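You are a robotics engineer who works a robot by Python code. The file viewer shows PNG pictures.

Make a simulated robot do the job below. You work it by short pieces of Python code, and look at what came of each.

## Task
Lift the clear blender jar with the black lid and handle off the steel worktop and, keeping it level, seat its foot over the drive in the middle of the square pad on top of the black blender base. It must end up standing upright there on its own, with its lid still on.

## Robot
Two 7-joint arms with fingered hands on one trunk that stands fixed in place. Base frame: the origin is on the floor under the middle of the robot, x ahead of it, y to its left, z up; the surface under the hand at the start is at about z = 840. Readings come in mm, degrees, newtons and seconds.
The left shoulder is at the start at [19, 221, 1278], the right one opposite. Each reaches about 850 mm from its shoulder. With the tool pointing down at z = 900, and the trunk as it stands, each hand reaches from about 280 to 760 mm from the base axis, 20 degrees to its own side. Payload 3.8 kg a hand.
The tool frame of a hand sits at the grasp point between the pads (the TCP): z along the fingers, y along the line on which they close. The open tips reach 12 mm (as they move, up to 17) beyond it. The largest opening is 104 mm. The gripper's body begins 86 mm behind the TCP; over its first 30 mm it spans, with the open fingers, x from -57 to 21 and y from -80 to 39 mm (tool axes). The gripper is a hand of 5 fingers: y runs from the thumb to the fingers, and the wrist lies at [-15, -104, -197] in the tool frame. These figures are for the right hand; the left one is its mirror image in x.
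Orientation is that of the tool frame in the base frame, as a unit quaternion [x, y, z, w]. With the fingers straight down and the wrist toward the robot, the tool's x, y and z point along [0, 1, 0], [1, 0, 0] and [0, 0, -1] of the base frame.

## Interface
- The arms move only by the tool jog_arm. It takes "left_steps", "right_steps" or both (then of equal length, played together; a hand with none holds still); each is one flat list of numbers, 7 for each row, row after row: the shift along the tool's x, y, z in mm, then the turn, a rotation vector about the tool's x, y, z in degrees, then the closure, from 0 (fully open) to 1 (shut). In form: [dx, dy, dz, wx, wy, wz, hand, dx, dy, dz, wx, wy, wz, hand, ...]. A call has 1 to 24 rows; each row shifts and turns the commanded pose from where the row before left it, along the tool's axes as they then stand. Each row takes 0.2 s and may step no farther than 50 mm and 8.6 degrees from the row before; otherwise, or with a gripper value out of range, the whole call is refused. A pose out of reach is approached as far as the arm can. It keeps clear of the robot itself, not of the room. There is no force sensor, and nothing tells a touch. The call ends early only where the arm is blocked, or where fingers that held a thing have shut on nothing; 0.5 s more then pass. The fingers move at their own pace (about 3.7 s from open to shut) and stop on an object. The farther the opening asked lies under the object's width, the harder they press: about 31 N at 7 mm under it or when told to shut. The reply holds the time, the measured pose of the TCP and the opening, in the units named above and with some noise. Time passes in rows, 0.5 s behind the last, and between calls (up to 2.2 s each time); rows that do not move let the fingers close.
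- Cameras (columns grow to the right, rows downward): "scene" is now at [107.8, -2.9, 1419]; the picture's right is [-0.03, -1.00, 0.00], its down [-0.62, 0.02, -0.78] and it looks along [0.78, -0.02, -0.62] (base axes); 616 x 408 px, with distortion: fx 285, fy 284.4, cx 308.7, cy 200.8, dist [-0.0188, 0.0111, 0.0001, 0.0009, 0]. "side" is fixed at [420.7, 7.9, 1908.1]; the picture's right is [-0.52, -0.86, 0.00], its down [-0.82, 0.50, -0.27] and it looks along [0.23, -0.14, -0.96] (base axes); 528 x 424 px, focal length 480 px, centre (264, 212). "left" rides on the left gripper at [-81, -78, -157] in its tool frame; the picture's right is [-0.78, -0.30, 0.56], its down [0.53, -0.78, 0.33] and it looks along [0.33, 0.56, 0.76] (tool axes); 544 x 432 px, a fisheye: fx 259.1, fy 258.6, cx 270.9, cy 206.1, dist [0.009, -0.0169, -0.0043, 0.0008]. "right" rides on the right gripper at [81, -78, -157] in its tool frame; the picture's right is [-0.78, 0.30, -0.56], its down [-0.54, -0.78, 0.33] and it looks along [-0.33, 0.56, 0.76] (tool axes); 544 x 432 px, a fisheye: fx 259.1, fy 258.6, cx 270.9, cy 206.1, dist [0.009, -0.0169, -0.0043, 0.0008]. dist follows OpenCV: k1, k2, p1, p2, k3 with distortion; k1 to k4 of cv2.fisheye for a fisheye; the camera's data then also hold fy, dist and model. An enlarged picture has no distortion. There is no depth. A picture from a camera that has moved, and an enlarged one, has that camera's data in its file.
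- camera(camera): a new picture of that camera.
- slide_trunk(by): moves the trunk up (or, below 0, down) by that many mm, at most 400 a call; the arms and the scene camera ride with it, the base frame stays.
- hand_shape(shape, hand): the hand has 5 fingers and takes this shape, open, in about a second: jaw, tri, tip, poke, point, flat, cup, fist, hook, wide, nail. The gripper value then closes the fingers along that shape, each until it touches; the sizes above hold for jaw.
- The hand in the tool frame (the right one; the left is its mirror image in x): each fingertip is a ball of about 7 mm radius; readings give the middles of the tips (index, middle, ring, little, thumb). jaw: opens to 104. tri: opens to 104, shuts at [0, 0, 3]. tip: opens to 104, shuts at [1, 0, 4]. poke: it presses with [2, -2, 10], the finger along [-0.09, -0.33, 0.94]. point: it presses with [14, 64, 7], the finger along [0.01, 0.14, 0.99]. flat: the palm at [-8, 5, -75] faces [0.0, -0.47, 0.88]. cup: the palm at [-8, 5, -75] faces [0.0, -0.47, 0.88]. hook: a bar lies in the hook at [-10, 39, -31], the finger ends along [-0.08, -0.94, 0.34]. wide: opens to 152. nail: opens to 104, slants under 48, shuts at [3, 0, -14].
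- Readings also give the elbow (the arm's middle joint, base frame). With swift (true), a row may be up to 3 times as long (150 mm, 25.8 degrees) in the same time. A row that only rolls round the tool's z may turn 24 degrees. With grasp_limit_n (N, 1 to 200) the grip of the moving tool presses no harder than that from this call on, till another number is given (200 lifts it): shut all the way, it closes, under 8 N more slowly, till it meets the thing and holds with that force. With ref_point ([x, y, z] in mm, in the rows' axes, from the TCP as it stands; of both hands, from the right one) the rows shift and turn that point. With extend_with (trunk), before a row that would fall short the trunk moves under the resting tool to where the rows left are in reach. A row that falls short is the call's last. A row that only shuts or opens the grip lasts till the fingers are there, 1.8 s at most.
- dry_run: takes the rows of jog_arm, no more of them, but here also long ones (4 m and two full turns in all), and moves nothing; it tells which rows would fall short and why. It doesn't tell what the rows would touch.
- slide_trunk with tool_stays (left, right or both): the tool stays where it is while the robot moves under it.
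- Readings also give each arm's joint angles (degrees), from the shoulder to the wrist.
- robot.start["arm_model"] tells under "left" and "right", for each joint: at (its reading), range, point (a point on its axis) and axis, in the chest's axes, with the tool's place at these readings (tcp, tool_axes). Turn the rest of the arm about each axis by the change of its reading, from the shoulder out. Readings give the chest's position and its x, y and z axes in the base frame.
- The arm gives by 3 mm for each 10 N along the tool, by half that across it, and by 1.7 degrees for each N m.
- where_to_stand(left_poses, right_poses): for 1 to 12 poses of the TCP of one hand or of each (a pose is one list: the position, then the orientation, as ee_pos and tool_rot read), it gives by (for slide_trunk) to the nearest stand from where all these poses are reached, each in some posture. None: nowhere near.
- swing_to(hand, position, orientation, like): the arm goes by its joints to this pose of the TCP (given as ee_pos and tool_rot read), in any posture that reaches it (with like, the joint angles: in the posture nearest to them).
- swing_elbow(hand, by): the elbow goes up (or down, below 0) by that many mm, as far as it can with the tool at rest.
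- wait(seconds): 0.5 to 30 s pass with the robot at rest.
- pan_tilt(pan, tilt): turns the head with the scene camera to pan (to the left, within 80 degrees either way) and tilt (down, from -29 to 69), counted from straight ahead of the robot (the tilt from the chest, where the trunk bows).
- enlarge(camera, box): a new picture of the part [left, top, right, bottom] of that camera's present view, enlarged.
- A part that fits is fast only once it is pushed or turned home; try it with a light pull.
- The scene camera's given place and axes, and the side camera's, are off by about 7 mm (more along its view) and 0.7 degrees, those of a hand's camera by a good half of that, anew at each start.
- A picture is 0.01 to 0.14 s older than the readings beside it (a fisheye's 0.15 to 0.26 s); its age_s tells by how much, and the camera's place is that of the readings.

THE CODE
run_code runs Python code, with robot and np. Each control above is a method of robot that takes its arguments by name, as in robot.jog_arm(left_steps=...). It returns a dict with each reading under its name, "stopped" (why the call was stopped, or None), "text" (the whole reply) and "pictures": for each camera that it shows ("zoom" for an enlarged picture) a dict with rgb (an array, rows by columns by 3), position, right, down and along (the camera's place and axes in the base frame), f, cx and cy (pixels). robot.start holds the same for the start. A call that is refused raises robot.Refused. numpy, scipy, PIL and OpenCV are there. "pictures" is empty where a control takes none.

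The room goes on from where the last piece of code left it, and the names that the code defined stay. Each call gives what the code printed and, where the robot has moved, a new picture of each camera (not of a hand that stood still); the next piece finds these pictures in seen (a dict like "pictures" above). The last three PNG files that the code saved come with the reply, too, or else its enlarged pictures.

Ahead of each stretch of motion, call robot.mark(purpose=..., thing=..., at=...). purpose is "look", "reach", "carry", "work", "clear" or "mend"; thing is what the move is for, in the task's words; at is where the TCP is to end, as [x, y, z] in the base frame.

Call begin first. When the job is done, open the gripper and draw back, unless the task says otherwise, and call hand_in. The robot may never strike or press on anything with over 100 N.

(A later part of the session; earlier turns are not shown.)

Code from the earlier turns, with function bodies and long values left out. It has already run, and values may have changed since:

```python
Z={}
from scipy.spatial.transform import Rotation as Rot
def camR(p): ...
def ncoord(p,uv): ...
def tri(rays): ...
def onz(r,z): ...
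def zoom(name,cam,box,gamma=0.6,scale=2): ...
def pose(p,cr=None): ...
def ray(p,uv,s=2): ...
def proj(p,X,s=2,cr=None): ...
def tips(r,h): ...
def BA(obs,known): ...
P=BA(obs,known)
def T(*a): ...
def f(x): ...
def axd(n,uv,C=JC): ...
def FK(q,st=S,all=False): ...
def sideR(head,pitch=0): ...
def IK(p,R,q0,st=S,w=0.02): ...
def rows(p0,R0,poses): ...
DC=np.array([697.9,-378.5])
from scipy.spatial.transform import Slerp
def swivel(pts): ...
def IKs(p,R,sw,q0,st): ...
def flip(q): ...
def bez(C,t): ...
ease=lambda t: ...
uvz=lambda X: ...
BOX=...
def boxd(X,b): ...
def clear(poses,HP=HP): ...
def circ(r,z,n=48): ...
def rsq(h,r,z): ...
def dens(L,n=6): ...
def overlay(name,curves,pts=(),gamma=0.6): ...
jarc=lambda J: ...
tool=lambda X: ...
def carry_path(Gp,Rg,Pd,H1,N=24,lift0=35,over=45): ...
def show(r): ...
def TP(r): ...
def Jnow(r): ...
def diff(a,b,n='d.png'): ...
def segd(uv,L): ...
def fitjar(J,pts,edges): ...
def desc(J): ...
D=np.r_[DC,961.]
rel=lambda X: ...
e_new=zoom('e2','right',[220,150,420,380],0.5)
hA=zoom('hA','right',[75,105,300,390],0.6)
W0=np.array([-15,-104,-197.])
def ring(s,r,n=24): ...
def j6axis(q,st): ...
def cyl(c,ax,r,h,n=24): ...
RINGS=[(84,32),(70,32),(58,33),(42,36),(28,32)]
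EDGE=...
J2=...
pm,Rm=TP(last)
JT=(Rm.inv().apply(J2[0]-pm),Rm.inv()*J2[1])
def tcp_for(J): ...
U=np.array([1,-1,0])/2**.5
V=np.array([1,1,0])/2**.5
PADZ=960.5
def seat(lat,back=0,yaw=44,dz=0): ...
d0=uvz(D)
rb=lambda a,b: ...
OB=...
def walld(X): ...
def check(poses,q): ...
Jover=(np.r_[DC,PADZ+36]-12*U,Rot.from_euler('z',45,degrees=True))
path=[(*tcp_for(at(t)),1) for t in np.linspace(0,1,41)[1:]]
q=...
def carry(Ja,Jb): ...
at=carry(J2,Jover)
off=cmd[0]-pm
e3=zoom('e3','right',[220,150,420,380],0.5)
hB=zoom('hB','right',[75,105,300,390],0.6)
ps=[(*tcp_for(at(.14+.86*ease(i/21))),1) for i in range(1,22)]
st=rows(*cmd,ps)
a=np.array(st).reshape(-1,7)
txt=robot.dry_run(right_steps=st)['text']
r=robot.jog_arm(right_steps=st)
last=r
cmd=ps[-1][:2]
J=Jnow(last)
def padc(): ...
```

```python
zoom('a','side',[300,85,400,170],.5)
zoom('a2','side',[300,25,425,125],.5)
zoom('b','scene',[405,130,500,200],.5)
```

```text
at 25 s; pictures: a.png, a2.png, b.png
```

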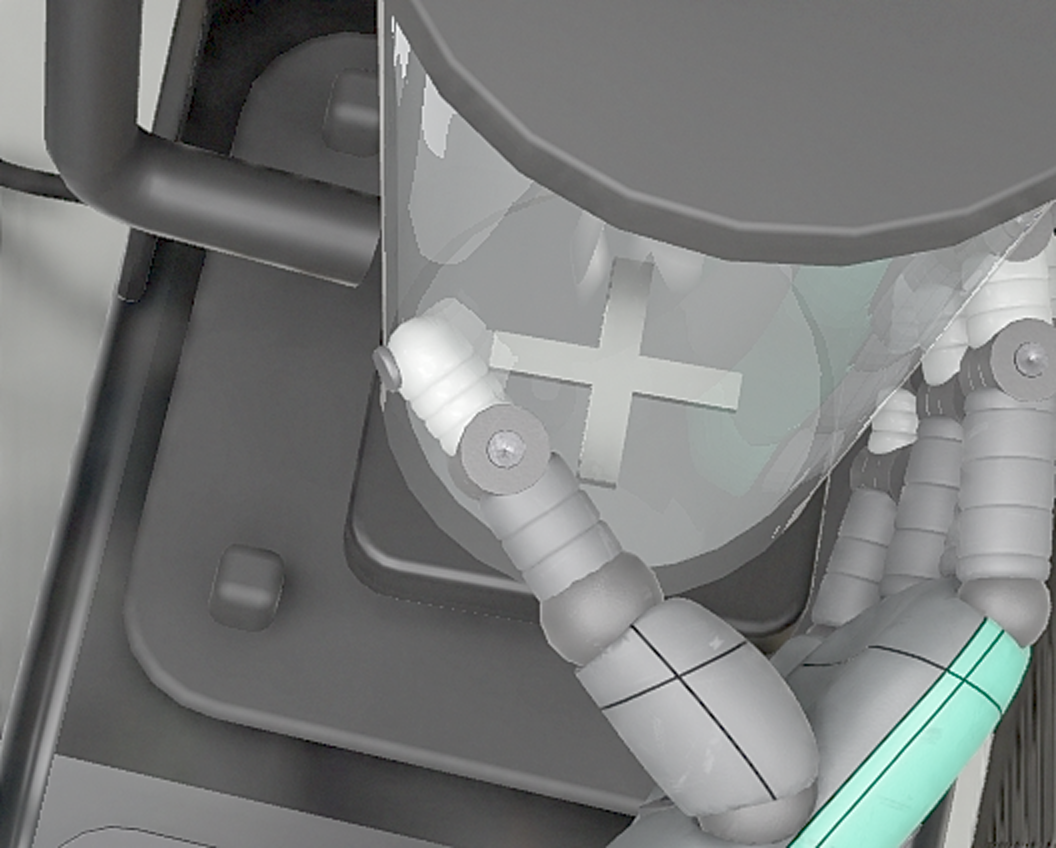

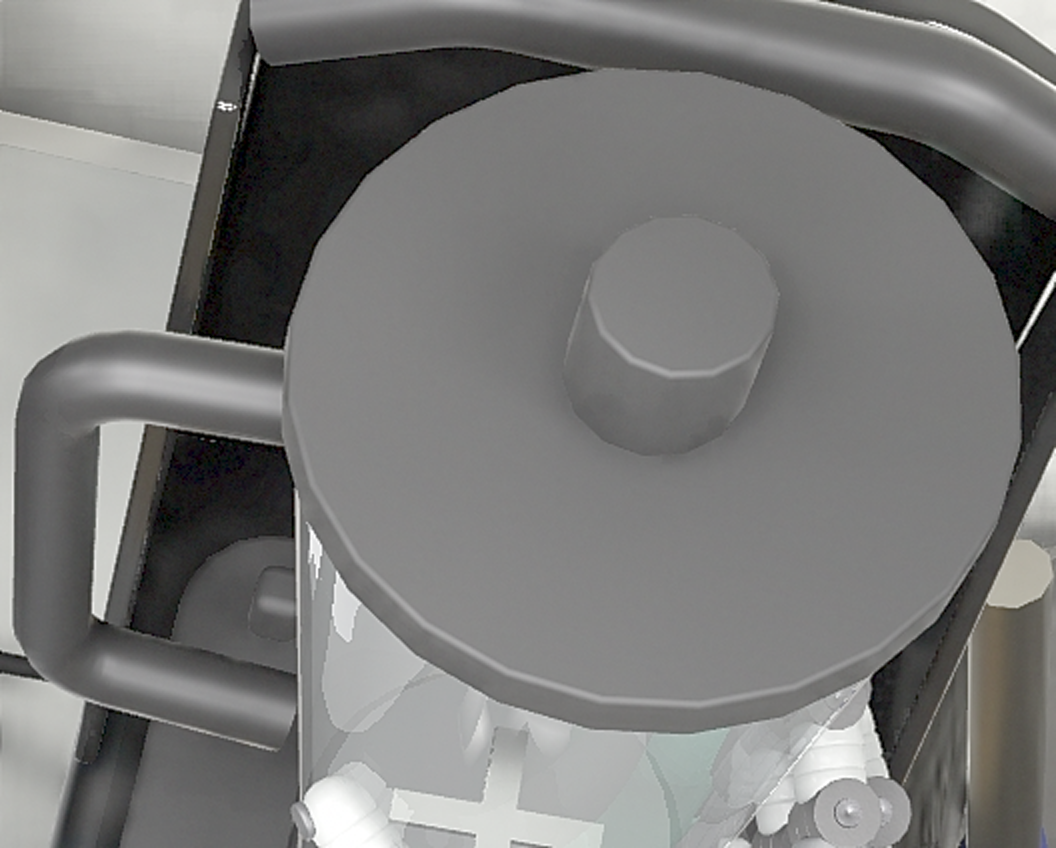

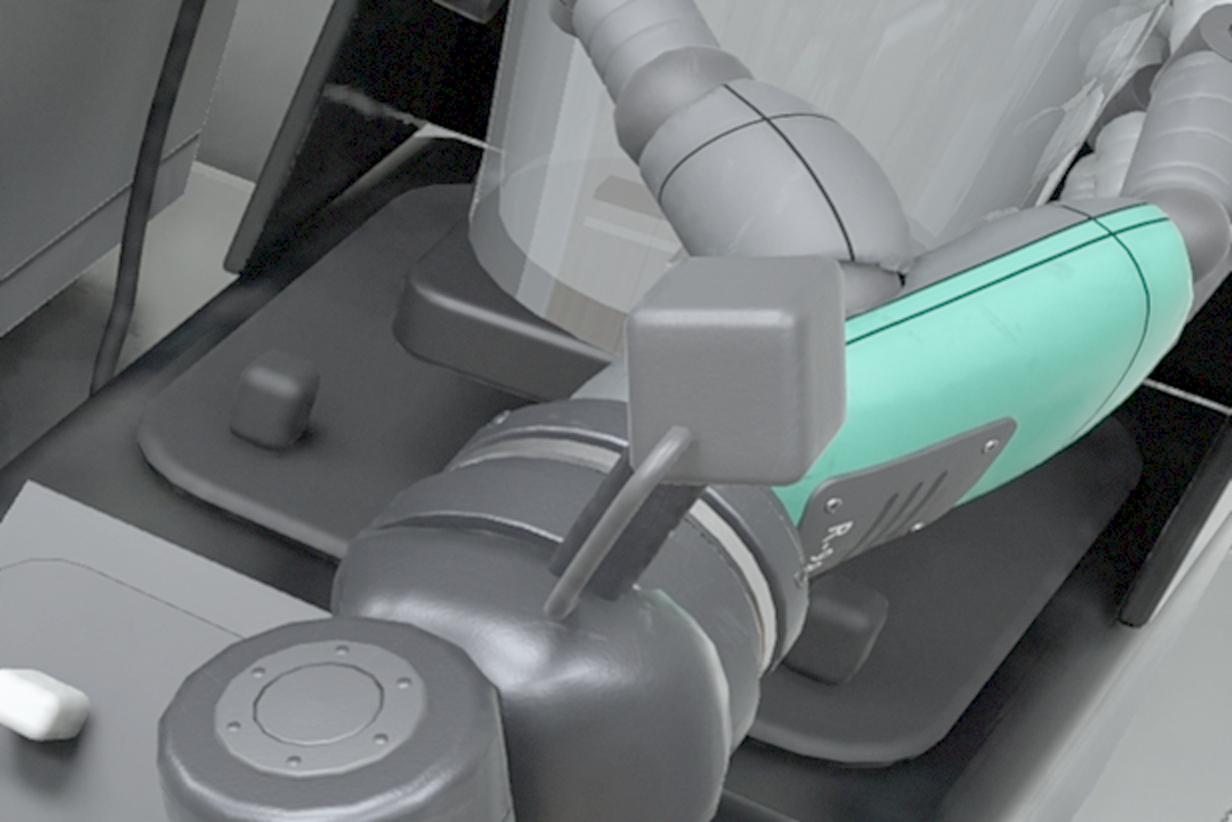

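```python
zoom('b2','scene',[410,35,545,140],.5)
zoom('c','left',[470,0,544,160],.5)
zoom('e','right',[300,290,420,420],.45)
```

```text
at 25 s; pictures: b2.png, c.png, e.png
```

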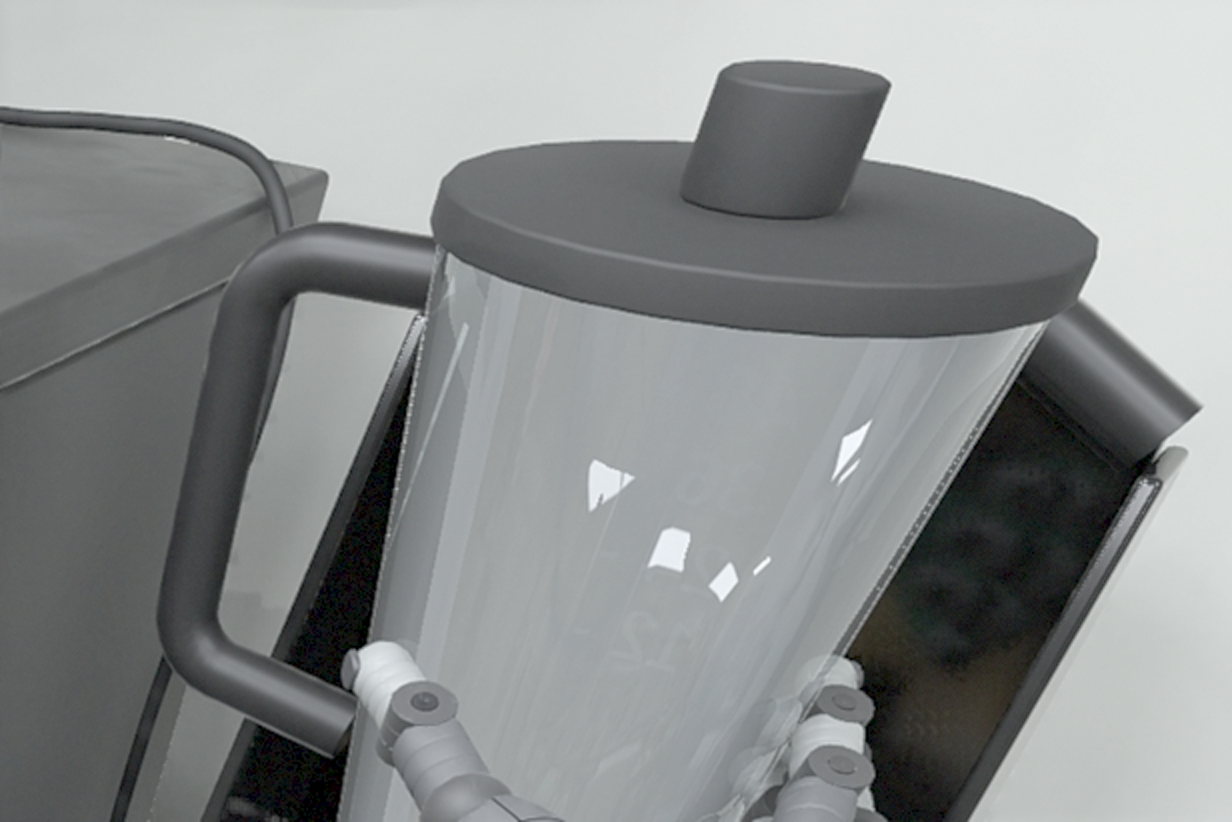

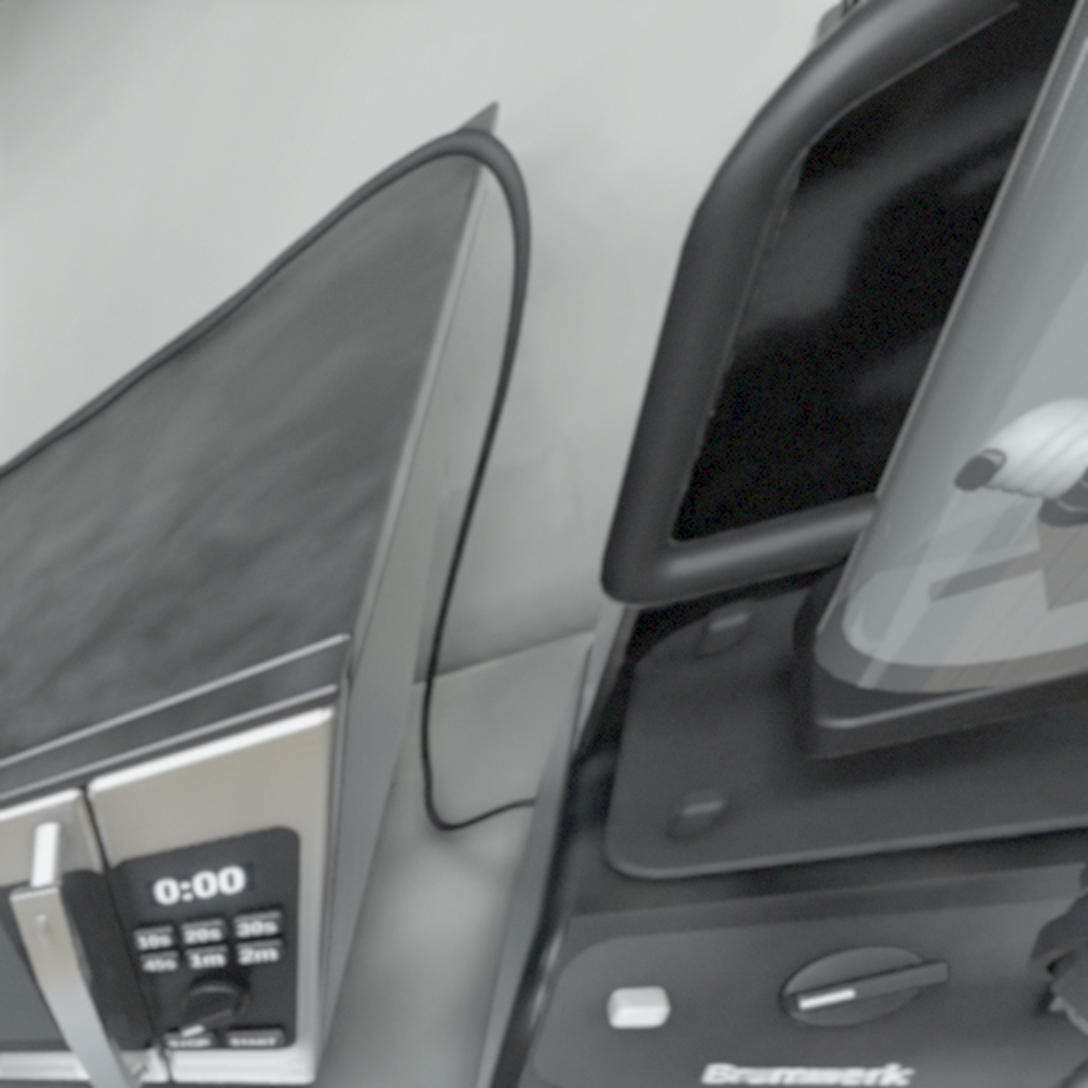

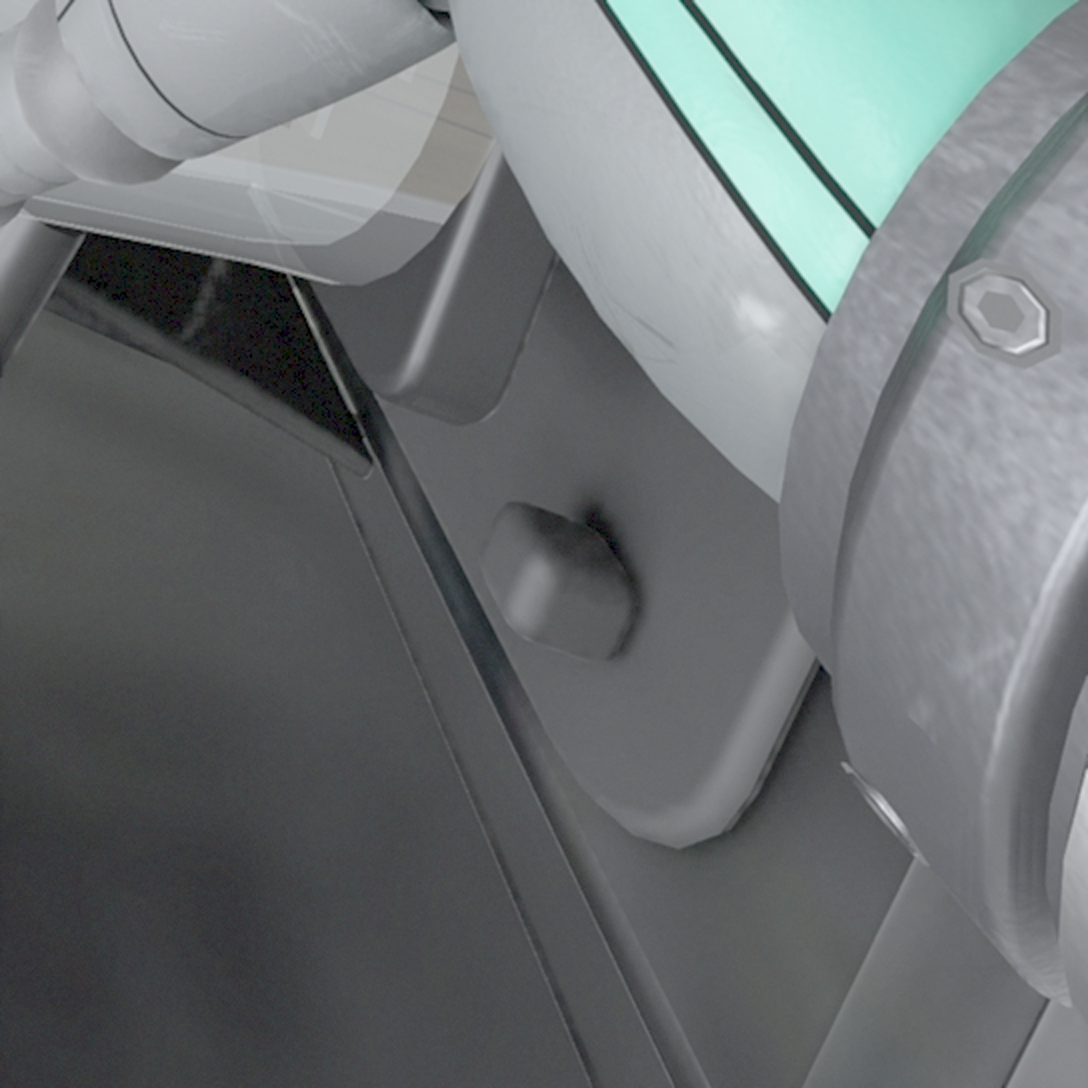

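```python
LM={'pFL':P['pFL'],'pBL':P['pBL'],'pc':T(('s_pad',(20,440)),('t_pad',(105,686)),('r_pad',(22,222)))[0],
'wL':T(('s_hood',(444,163)),('t_hood',(338,186)))[0],'wR':T(('s_hood',(912,289)),('t_hood',(860,301)))[0],'backL':T(('s_pad',(426,58)),('r_pad',(764,102)))[0]}
def anchor(n,lm,apply=True):
    d=np.array([np.array(uv)-proj(n,LM[k])[0] for k,uv in lm.items()]);print(n,d.ravel())
    if apply: Z[n]['cx']+=d[:,0].mean()/2;Z[n]['cy']+=d[:,1].mean()/2
anchor('a',{'pFL':(251,569),'pc':(56,755)})
anchor('a2',{'wL':(228,105)})
anchor('b',{'pFL':(279,367),'pc':(30,483),'backL':(430,129)})
anchor('b2',{'wL':(420,319),'wR':(1149,482)})
anchor('c',{'pFL':(703,799),'pBL':(728,620),'pc':(570,917)})
anchor('e',{'pFL':(517,567)},False)
J3=fitjar(Jnow(last),[('a2','knob',(683,296),1),('a','cross',(614,370),1),('b2','knob',(805,77),1)],
 [('a2',0,[(597,70),(518,86),(436,121),(368,174),(317,245),(288,328),(704,73),(796,99),(877,143),(946,204),(994,275),(1020,356),(1021,443),(690,705),(520,675)]),
  ('b2',0,[(441,180),(500,150),(600,139),(960,178),(1050,208),(1098,242),(870,288),(700,269),(550,235)]),
  ('a',3,[(400,599),(470,609),(530,618),(349,515),(366,420)]),('a',4,[(400,565),(500,581),(822,510),(812,580)]),
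  ('b',3,[(430,362),(490,384),(535,399)]),('b',4,[(460,306),(580,349)]),('c',3,[(850,753),(950,735),(1050,716)]),('c',4,[(860,719),(980,697)])])
desc(J3);print(rel(J3[0]),'axis',uvz(J3[1].apply([0,0,100])))
pm,Rm=TP(last);JT3=(Rm.inv().apply(J3[0]-pm),Rm.inv()*J3[1]);print(JT3[0],JT3[1].apply([0,0,100]),(JT3[1]*JT[1].inv()).as_rotvec(degrees=True))
overlay('a',jarc(J3)+padc(),gamma=.5);overlay('b',jarc(J3)+padc()+[pm+Rm.apply(EDGE)],gamma=.5);overlay('e',jarc(J3)+padc(),gamma=.5)
```

```text
a [ 2.7 -2.7 -0.6  1.5]
a2 [-0.9  0.2]
b [-0.2 -6.6  2.1 -1.6  3.6 -0.8]
b2 [-2.4 -1.4 -2.8 -1.8]
c [-1.2 -4.3 -4.   2.  -4.7 -3.1]
e [-29.5 -10. ]
rms 2.3920699425611494
foot [ 684.2 -371.7  994.4] tilt 1.6 toward 14 handle 46.4 foot z range 992.7 996.0
[-14.4  -4.9  33.4] axis [  1.4   2.4 100. ]
[-95.7   3.2 -25.1] [92.2 -2.2 38.5] [ 1.3 -0.9 -0.1]
at 25 s; pictures: a.png, b.png, e.png
```

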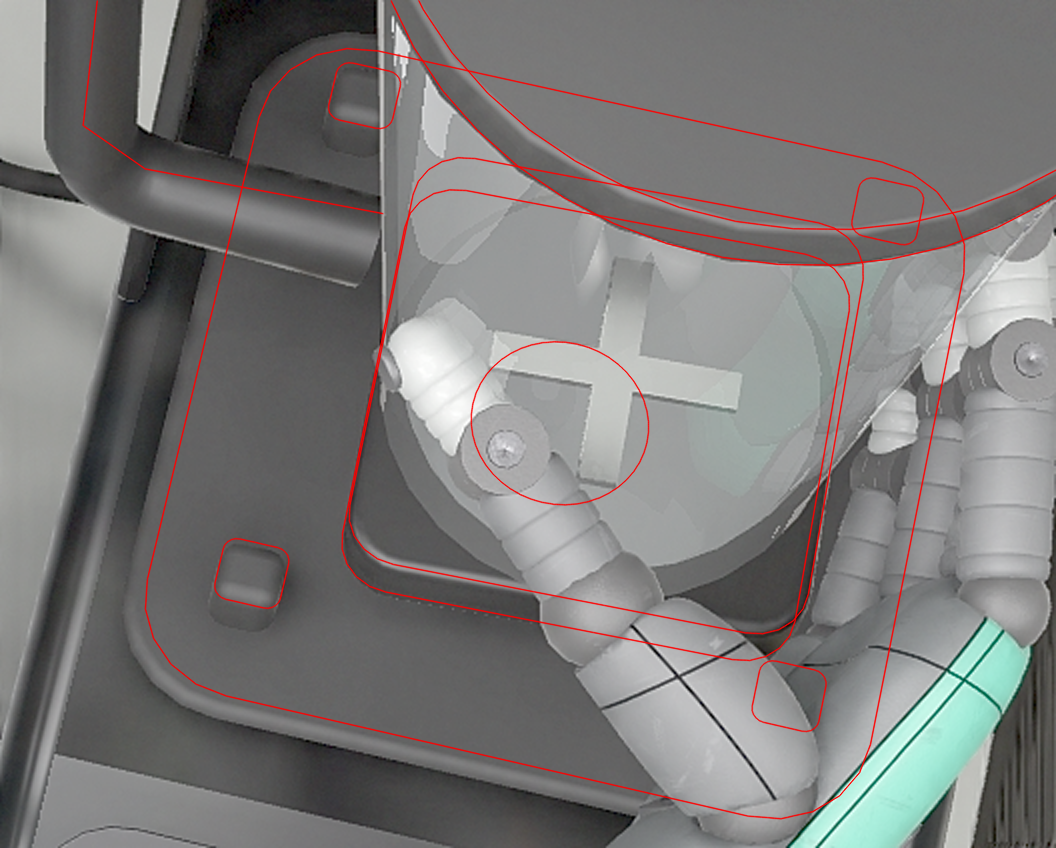

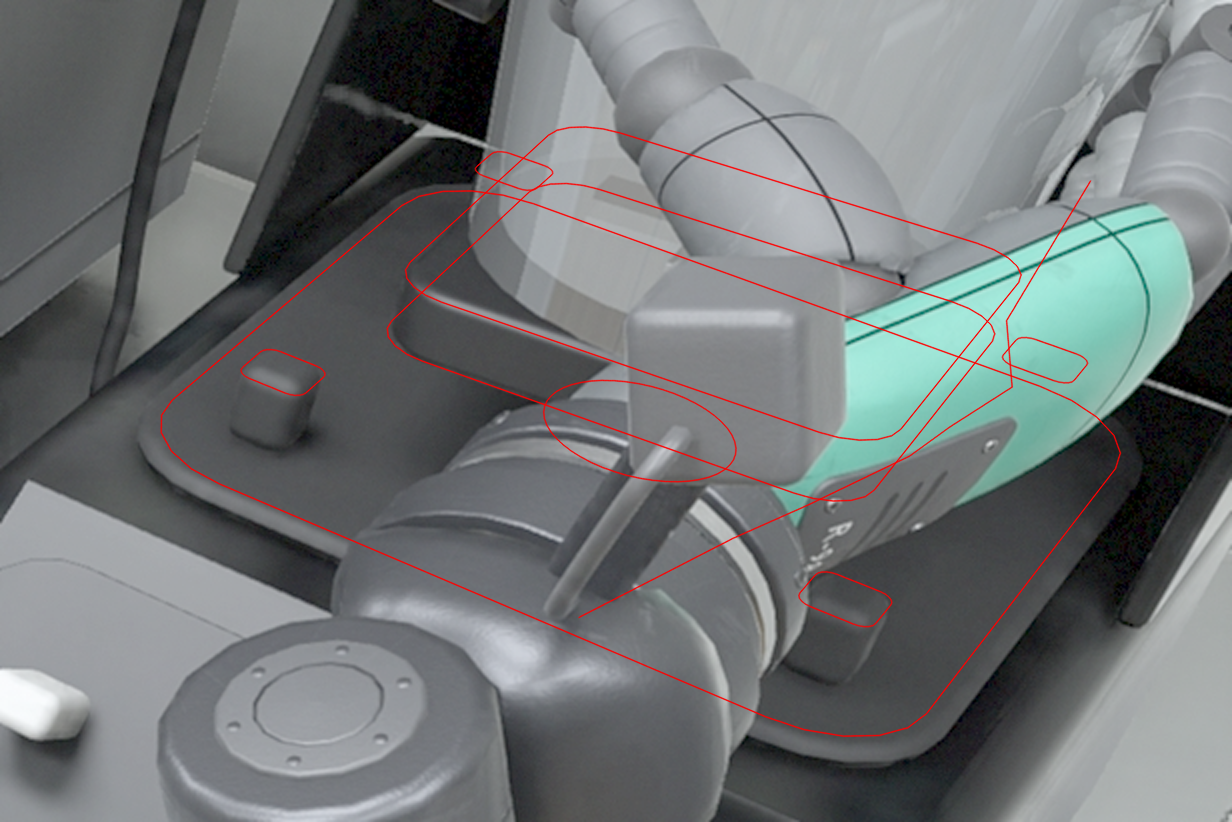

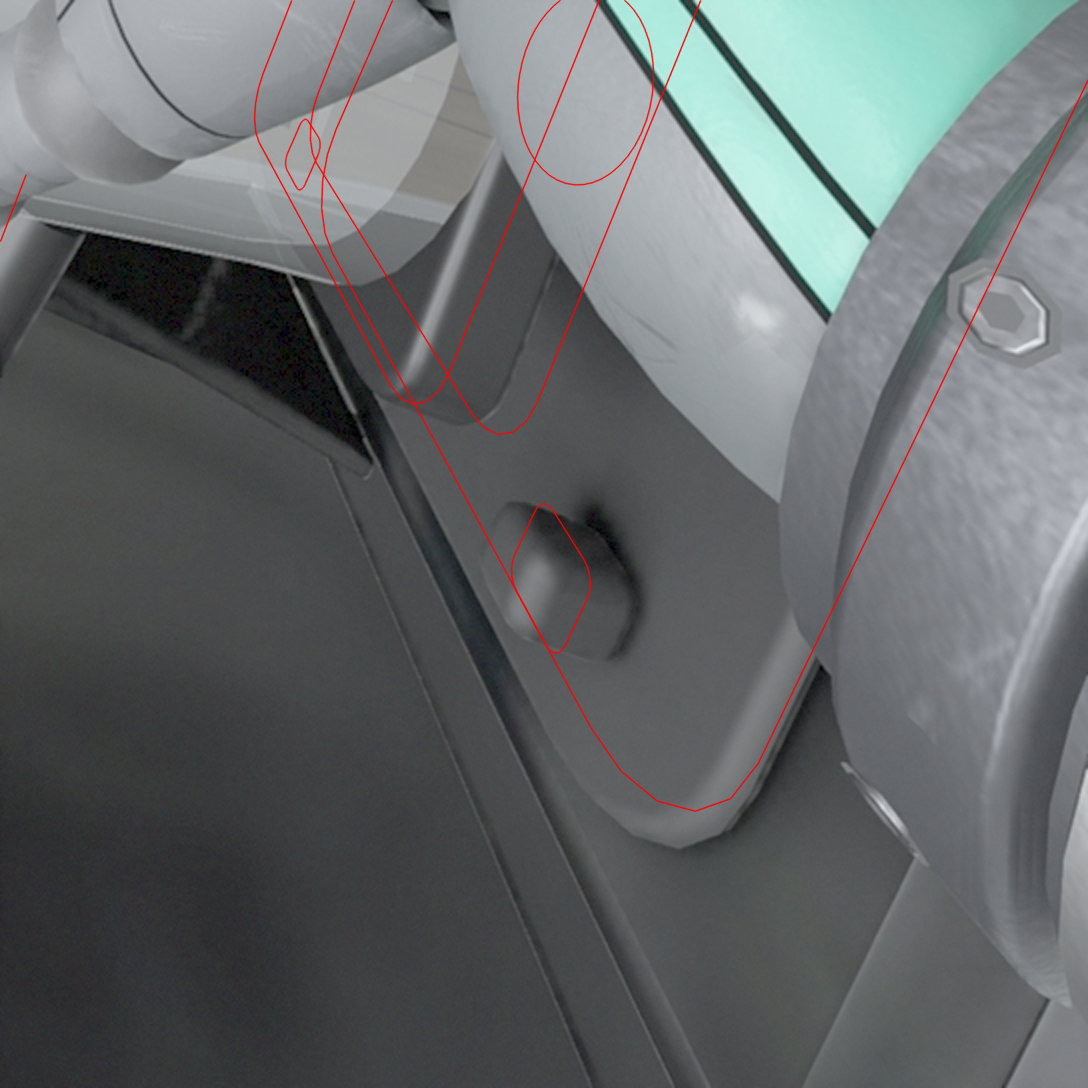

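```python
JT=JT3
Jt=seat(5.5,0,44.5,3)
sl=Slerp([0,1],Rot.concatenate([J3[1],Jt[1]]))
offp=cmd[0]-pm;offR=cmd[1]*Rm.inv();print(offp,offR.as_rotvec(degrees=True))
ps=[];chk=[]
for i in range(1,11):
    a=ease(i/6);b=ease((i-1.5)/8.5)
    p=J3[0]+(Jt[0]-J3[0])*np.array([a,a,b]);tp,tR=tcp_for((p,sl(ease(i/8))))
    chk.append((tp,tR,1));ps.append((tp+offp,offR*tR,1))
check(chk,np.array(last['right_joint angles']))
robot.mark(purpose="carry",thing="clear blender jar",at=[float(v) for v in ps[-1][0]-[0,0,3]])
r=robot.jog_arm(right_steps=rows(*cmd,ps));last=r;cmd=ps[-1][:2];show(r);print(cmd[0])
J=Jnow(last);desc(J);print(rel(J[0]),rel(Jt[0]))
zoom('a','side',[300,85,400,170],.5)
zoom('b','scene',[405,130,500,200],.5)
zoom('e','right',[300,290,420,420],.45)
```

```text
[-0.6  1.5 -0.6] [-0.  -0.5 -0.2]
{'hand-pFR': 8.4, 'jar-pFR': 9.5, 'jar-pFL': 8.3, 'jar-pBL': 8.3, 'jar-pBR': 9.5, 'hand-pad': 21.3, 'jar-pad': 2.9, 'hand-top': 23.9, 'jar-top': 8.4, 'hand-dial': 17.2, 'hand-btn': 20.6, 'hand-front': 14.9, 'hand-tape': 24.7, 'jar-bar': 12.3, 'jar-wall': 22.9, 'fing-wall': 35.5, 'open-wall': 11.4, 'ik-err': -0.0} [  65.    36.9  -82.9   66.8  -37.8  -86.  -149.3]
clock: 27.3
right_ee_pos: [691.4, -368.8, 1065.2]
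right_tool_rot: [0.574, -0.031, 0.814, 0.089]
right_grip_width: 100.0
right_shape: wide
right_fingertips: [[5.1, 57.4, 3.1], [-11.6, 57.0, 5.2], [-28.7, 57.0, 0.9], [-43.0, 58.2, -19.5], [-0.8, -56.5, 3.1]]
right_joint angles: [64.8, 36.5, -82.5, 66.1, -38.0, -86.1, -148.8]
right_elbow: [252.9, -368.9, 1092.7]
right joints allow a turn about the tool's z of: [360.0, -60.0]
chest position: [-6.8, -1.8, 1218.1] None
[ 690.8 -366.7 1065.6]
foot [ 698.8 -378.6  967. ] tilt 5.0 toward 46 handle 44.1 foot z range 962.7 971.2
[0.7 0.5 6. ] [0.  0.2 6.9]
at 27 s; pictures: scene, right, side, a.png, b.png, e.png
```

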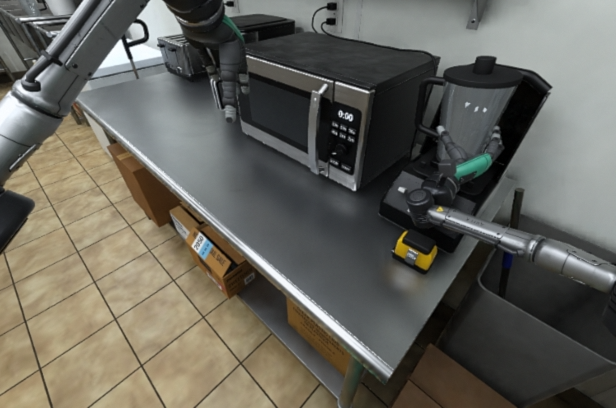

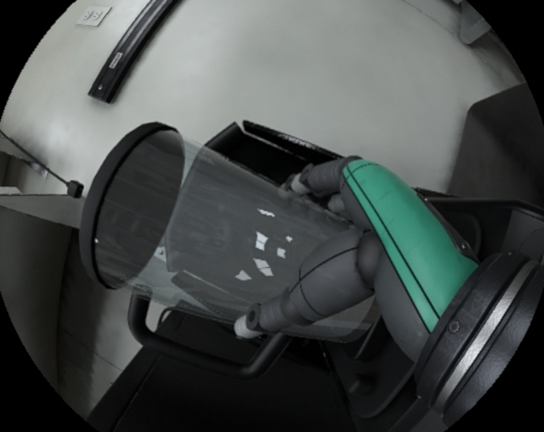

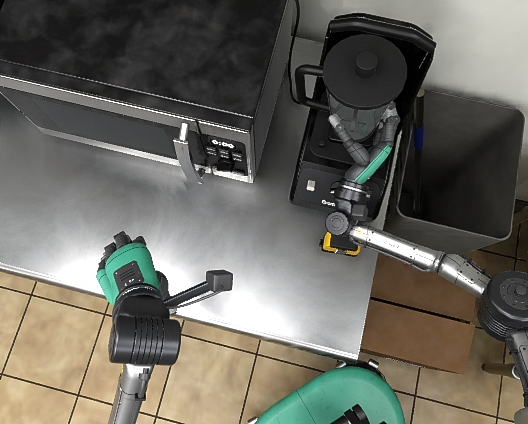

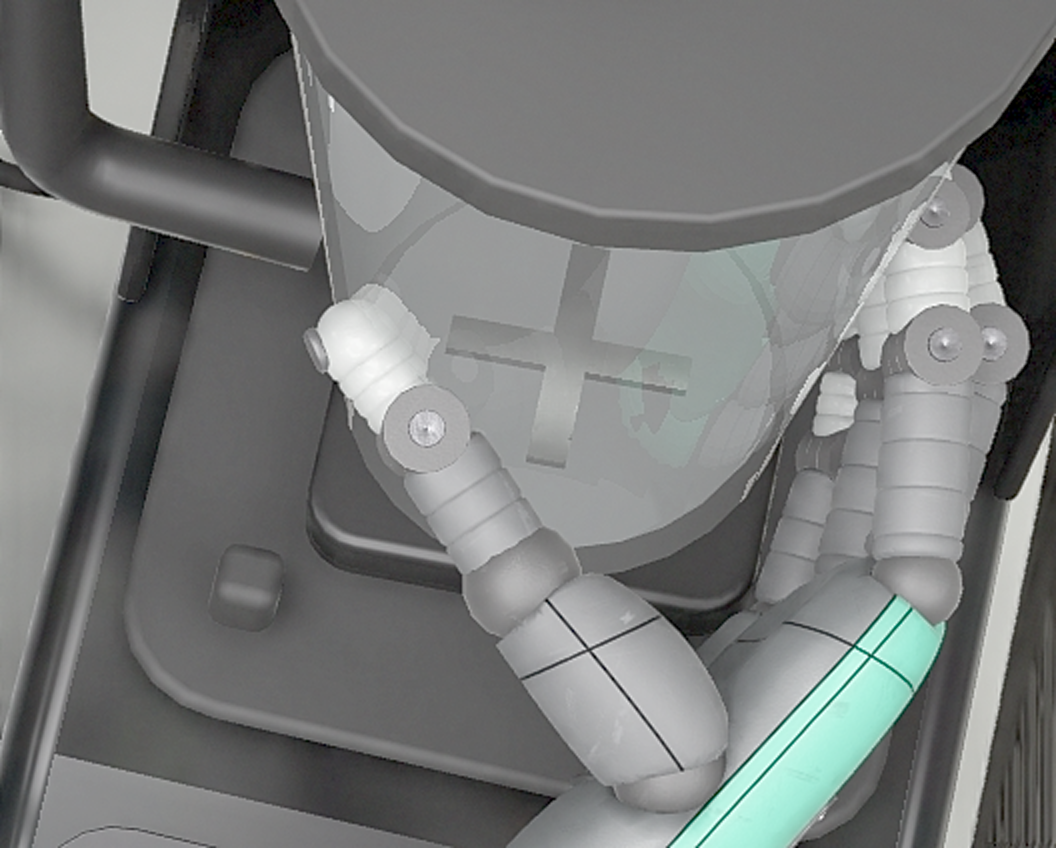

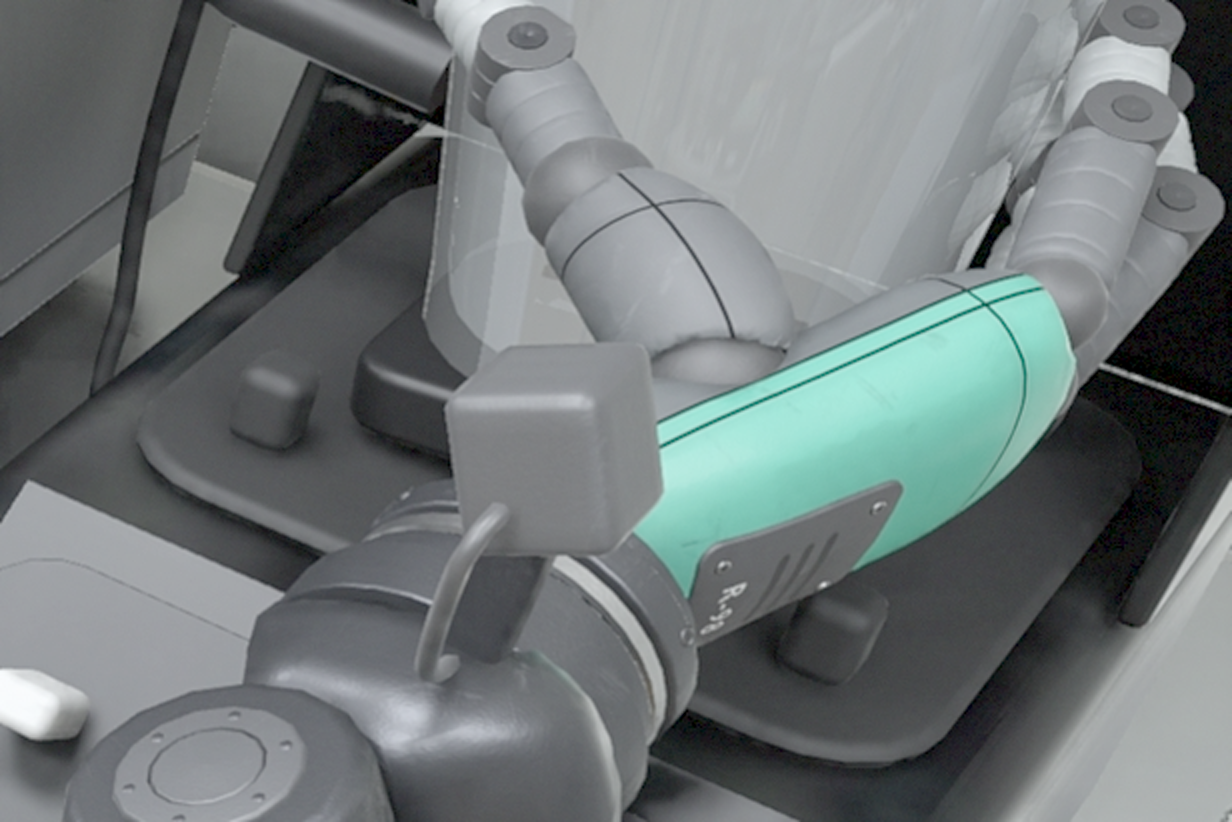

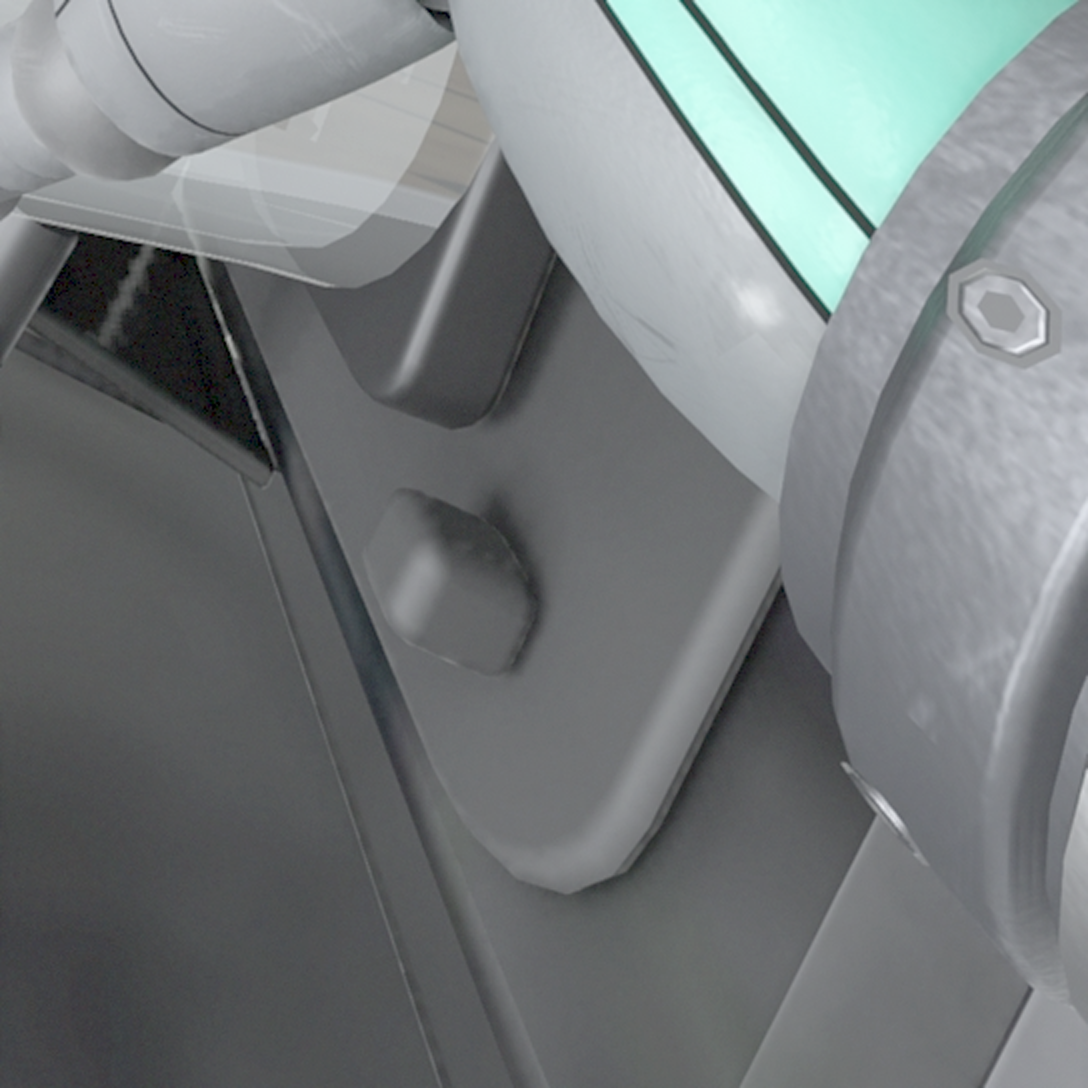

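```python
zoom('a2','side',[295,30,420,130],.5)
zoom('b2','scene',[400,45,535,150],.5)
zoom('c','left',[485,40,544,200],.5)
```

```text
at 27 s; pictures: a2.png, b2.png, c.png
```

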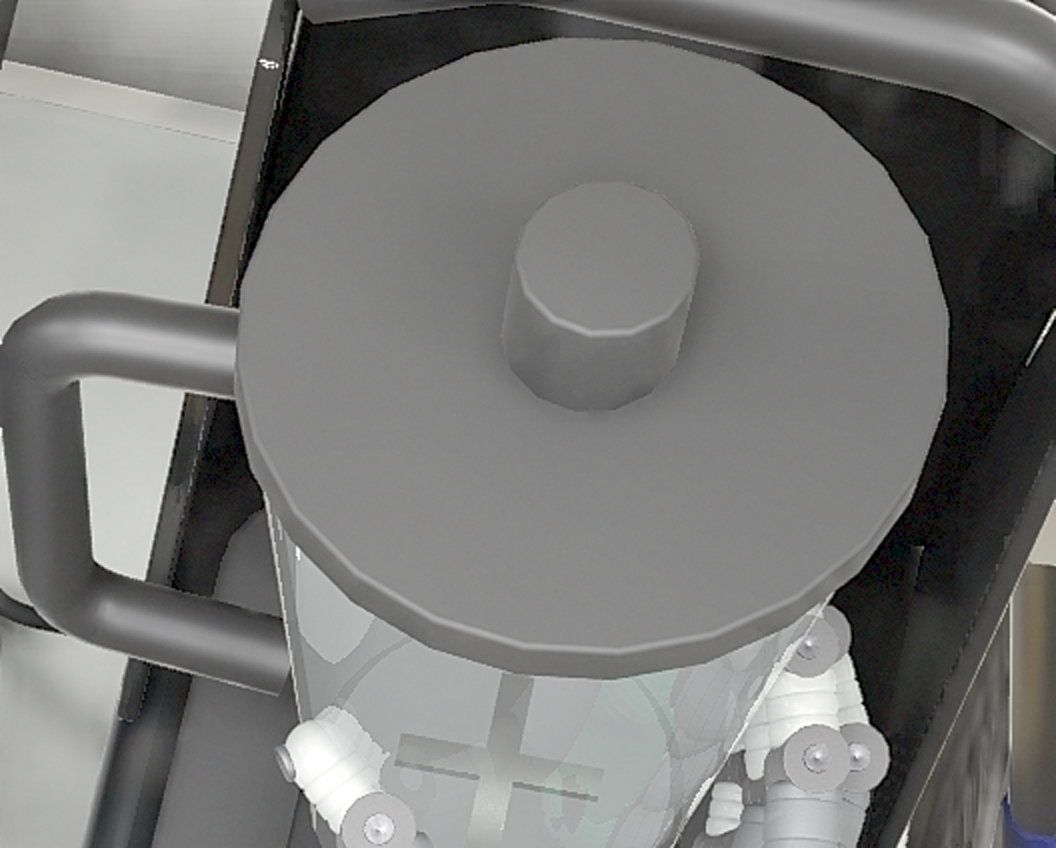

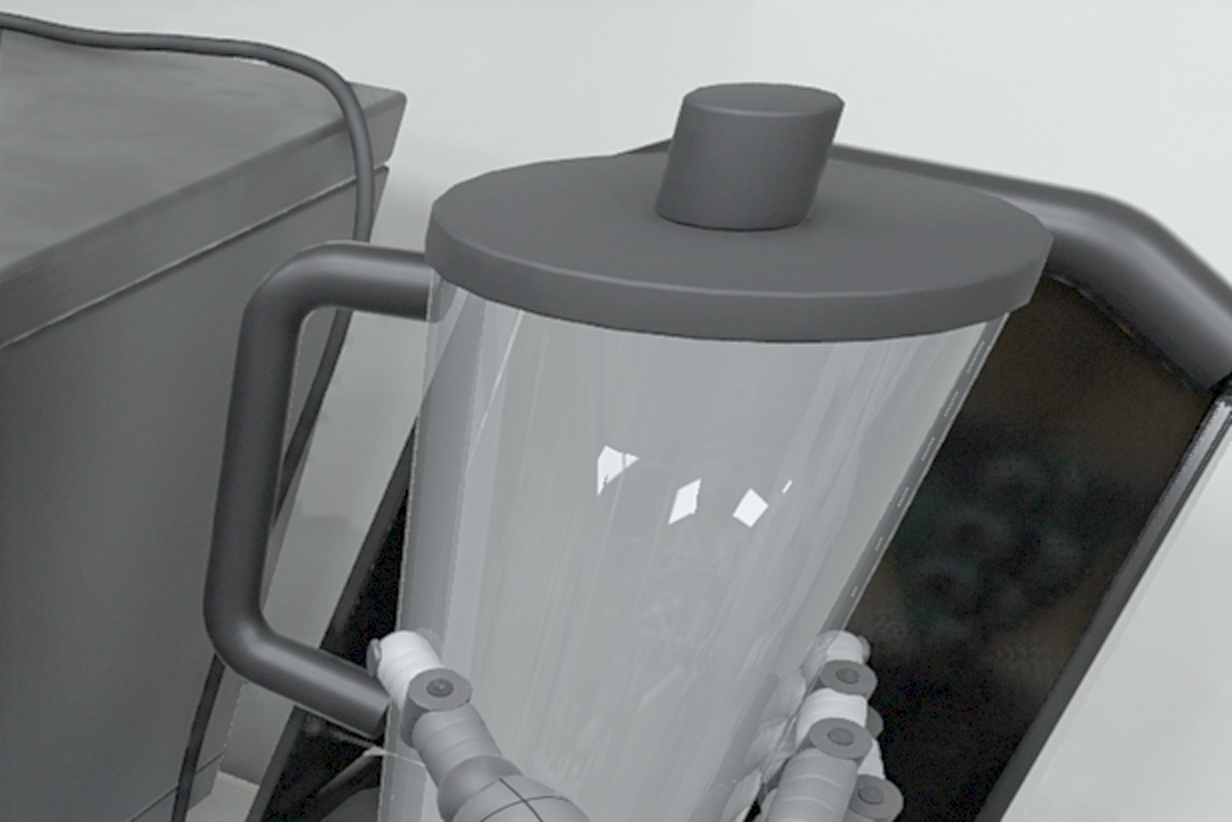

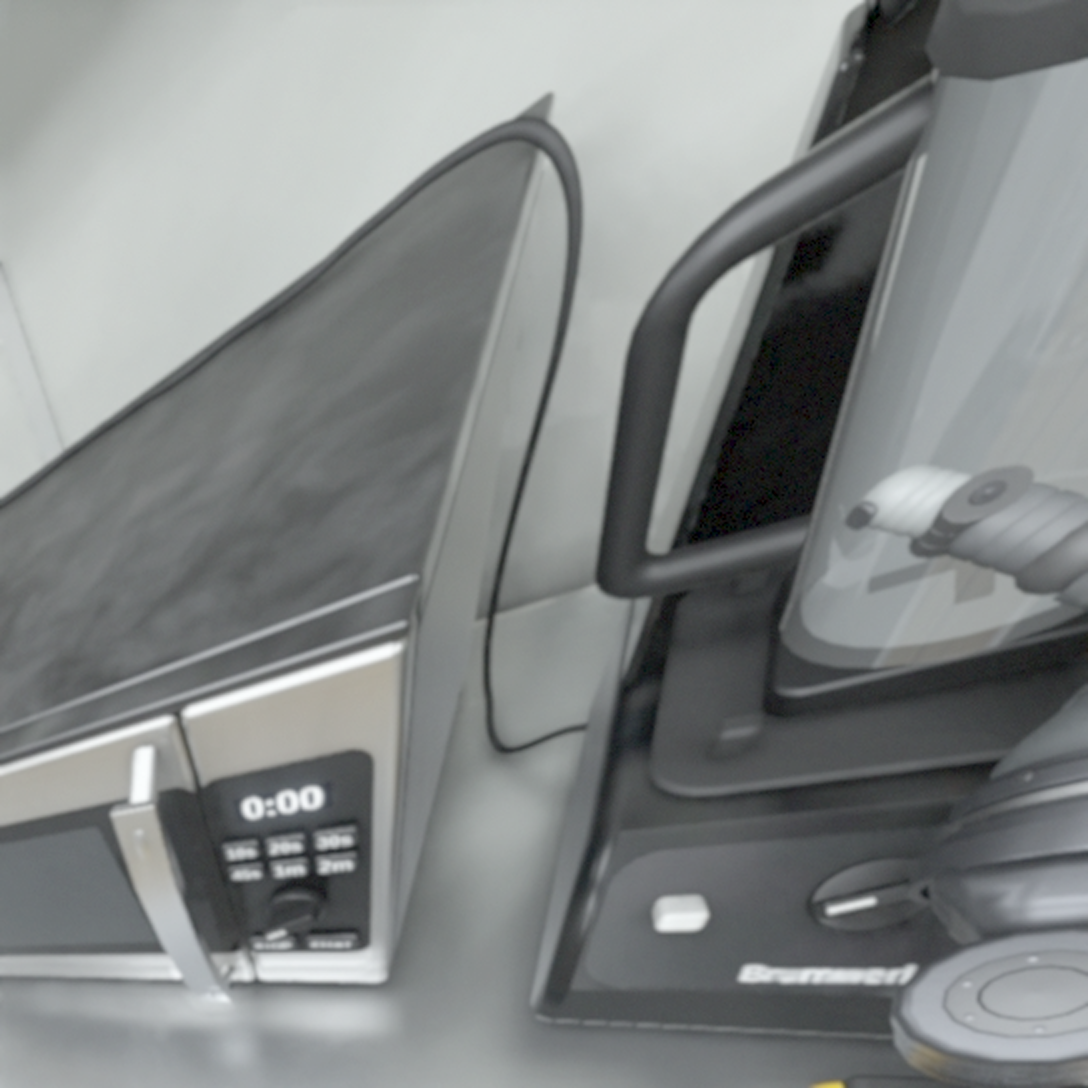

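```python
anchor('a',{'pFL':(251,569),'pc':(56,755)})
anchor('a2',{'wL':(270,63)})
anchor('b',{'pFL':(279,367),'pc':(30,483),'backL':(430,129)})
anchor('b2',{'backL':(375,751),'wR':(1222,402)})
anchor('c',{'pFL':(740,726),'pc':(618,830)})
anchor('e',{'pFL':(402,563)})
J4=fitjar(Jnow(last),[('a2','knob',(607,258),1),('a','cross',(569,352),1),('b2','knob',(763,99),1)],
 [('a2',0,[(555,40),(470,55),(390,90),(322,142),(270,208),(243,288),(654,40),(743,66),(822,107),(886,165),(930,238),(949,317),(946,400),(615,650),(450,622)]),
  ('b2',0,[(433,205),(500,171),(600,156),(920,180),(1010,205),(1053,238),(800,294),(650,280),(520,255)]),
  ('a',3,[(370,574),(430,586),(316,470),(328,415)]),('a',4,[(360,539),(440,555),(766,500),(755,560)]),
  ('b',3,[(385,434),(430,449)]),('b',4,[(395,378),(440,394)]),('c',3,[(830,707),(930,688),(1030,669)]),('c',4,[(830,685),(930,664)]),('e',3,[(545,285),(515,365)])])
desc(J4);print(rel(J4[0]),'axis',uvz(J4[1].apply([0,0,100])))
print(np.array([rel(x) for x in jarc(J4)[3][[2,8,14,20]]]))
pm,Rm=TP(last);JT=(Rm.inv().apply(J4[0]-pm),Rm.inv()*J4[1]);print(JT[0],JT[1].apply([0,0,100]))
check([(pm,Rm,1)],np.array(last['right_joint angles']))
for nm,o,ref_ in [('thumb x',[('a',(587,650)),('b',(656,206))],0),('idx pip',[('a',(943,343)),('b',(1131,106))],0),('th ip',[('a',(425,428)),('b',(528,35))],0)]:
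    x,e=T(*o);print(nm,Rm.inv().apply(x-pm),e)
```

```text
a [ 2.7 -2.7 -0.6  1.5]
a2 [-1.3  0.4]
b [-0.  -6.5  2.4 -1.5  3.8 -0.6]
b2 [ 2.6  1.2 -7.6 -3.4]
c [ 0.2 -2.5 -4.3 -4.4]
e [-18.1  -4.9]
rms 2.4371612859059075
foot [ 700.  -378.1  967.8] tilt 4.4 toward 44 handle 44.1 foot z range 964.1 971.4
[1.2 1.8 6.8] axis [ 0.2  7.7 99.7]
[[-40.4  47.    3.4]
 [-44.2 -39.7  10. ]
 [ 42.7 -43.4  10.2]
 [ 46.5  43.2   3.5]]
[-95.3   2.5 -23.7] [92.4 -1.  38.2]
{'hand-pFR': 7.5, 'jar-pFR': 11.4, 'jar-pFL': 8.4, 'jar-pBL': 6.5, 'jar-pBR': 9.8, 'hand-pad': 19.9, 'jar-pad': 3.6, 'hand-top': 22.5, 'jar-top': 9.1, 'hand-dial': 15.9, 'hand-btn': 19.1, 'hand-front': 13.3, 'hand-tape': 23.2, 'jar-bar': 11.2, 'jar-wall': 21.8, 'fing-wall': 34.8, 'open-wall': 10.9, 'ik-err': -0.0} [  64.7   36.4  -82.6   66.   -38.   -86.2 -148.9]
thumb x [ 19.  -38.7 -69.9] [0.4 0.4]
idx pip [ 13.9  46.7 -39. ] [0.1 0.1]
th ip [  7.6 -51.3 -19.7] [0.2 0.2]
at 27 s; pictures: none, as the robot has not moved
```

```python
d=-1.2*U-1.6*V+np.array([0,0,-4.6])
ps=[(cmd[0]+d*ease(i/3),cmd[1],1) for i in range(1,4)]
eo=Z['e']
r=robot.jog_arm(right_steps=rows(*cmd,ps));last=r;cmd=ps[-1][:2];show(r);print(cmd[0])
J=Jnow(last);desc(J);print(rel(J[0]))
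Jexp=(J4[0]+d,J4[1])
zoom('a','side',[300,85,400,170],.5);anchor('a',{'pFL':(251,569),'pc':(56,755)});overlay('a',jarc(Jexp),gamma=.5)
zoom('b','scene',[405,130,500,200],.5);anchor('b',{'pFL':(279,367),'pc':(30,483),'backL':(430,129)});overlay('b',jarc(Jexp),gamma=.5)
zoom('e','right',[300,290,420,420],.45)
```

```text
clock: 28.2
right_ee_pos: [689.6, -369.9, 1063.6]
right_tool_rot: [0.575, -0.03, 0.813, 0.089]
right_grip_width: 100.0
right_shape: wide
right_fingertips: [[5.1, 57.4, 3.1], [-11.6, 57.0, 5.2], [-28.7, 57.0, 0.9], [-43.0, 58.2, -19.5], [-0.8, -56.5, 3.1]]
right_joint angles: [64.5, 36.6, -82.5, 66.1, -38.1, -86.1, -148.7]
right_elbow: [254.0, -373.6, 1095.1]
right joints allow a turn about the tool's z of: [360.0, -60.0]
chest position: [-7.2, -1.3, 1218.2] None
[ 688.8 -367.  1061. ]
foot [ 697.9 -379.3  966.1] tilt 4.6 toward 43 handle 44.2 foot z range 962.4 969.9
[ 0.6 -0.6  5.1]
a [ 2.7 -2.7 -0.6  1.5]
b [-1.2 -7.6  1.1 -2.4  3.  -2.1]
at 28 s; pictures: scene, side, a.png, b.png, e.png
```

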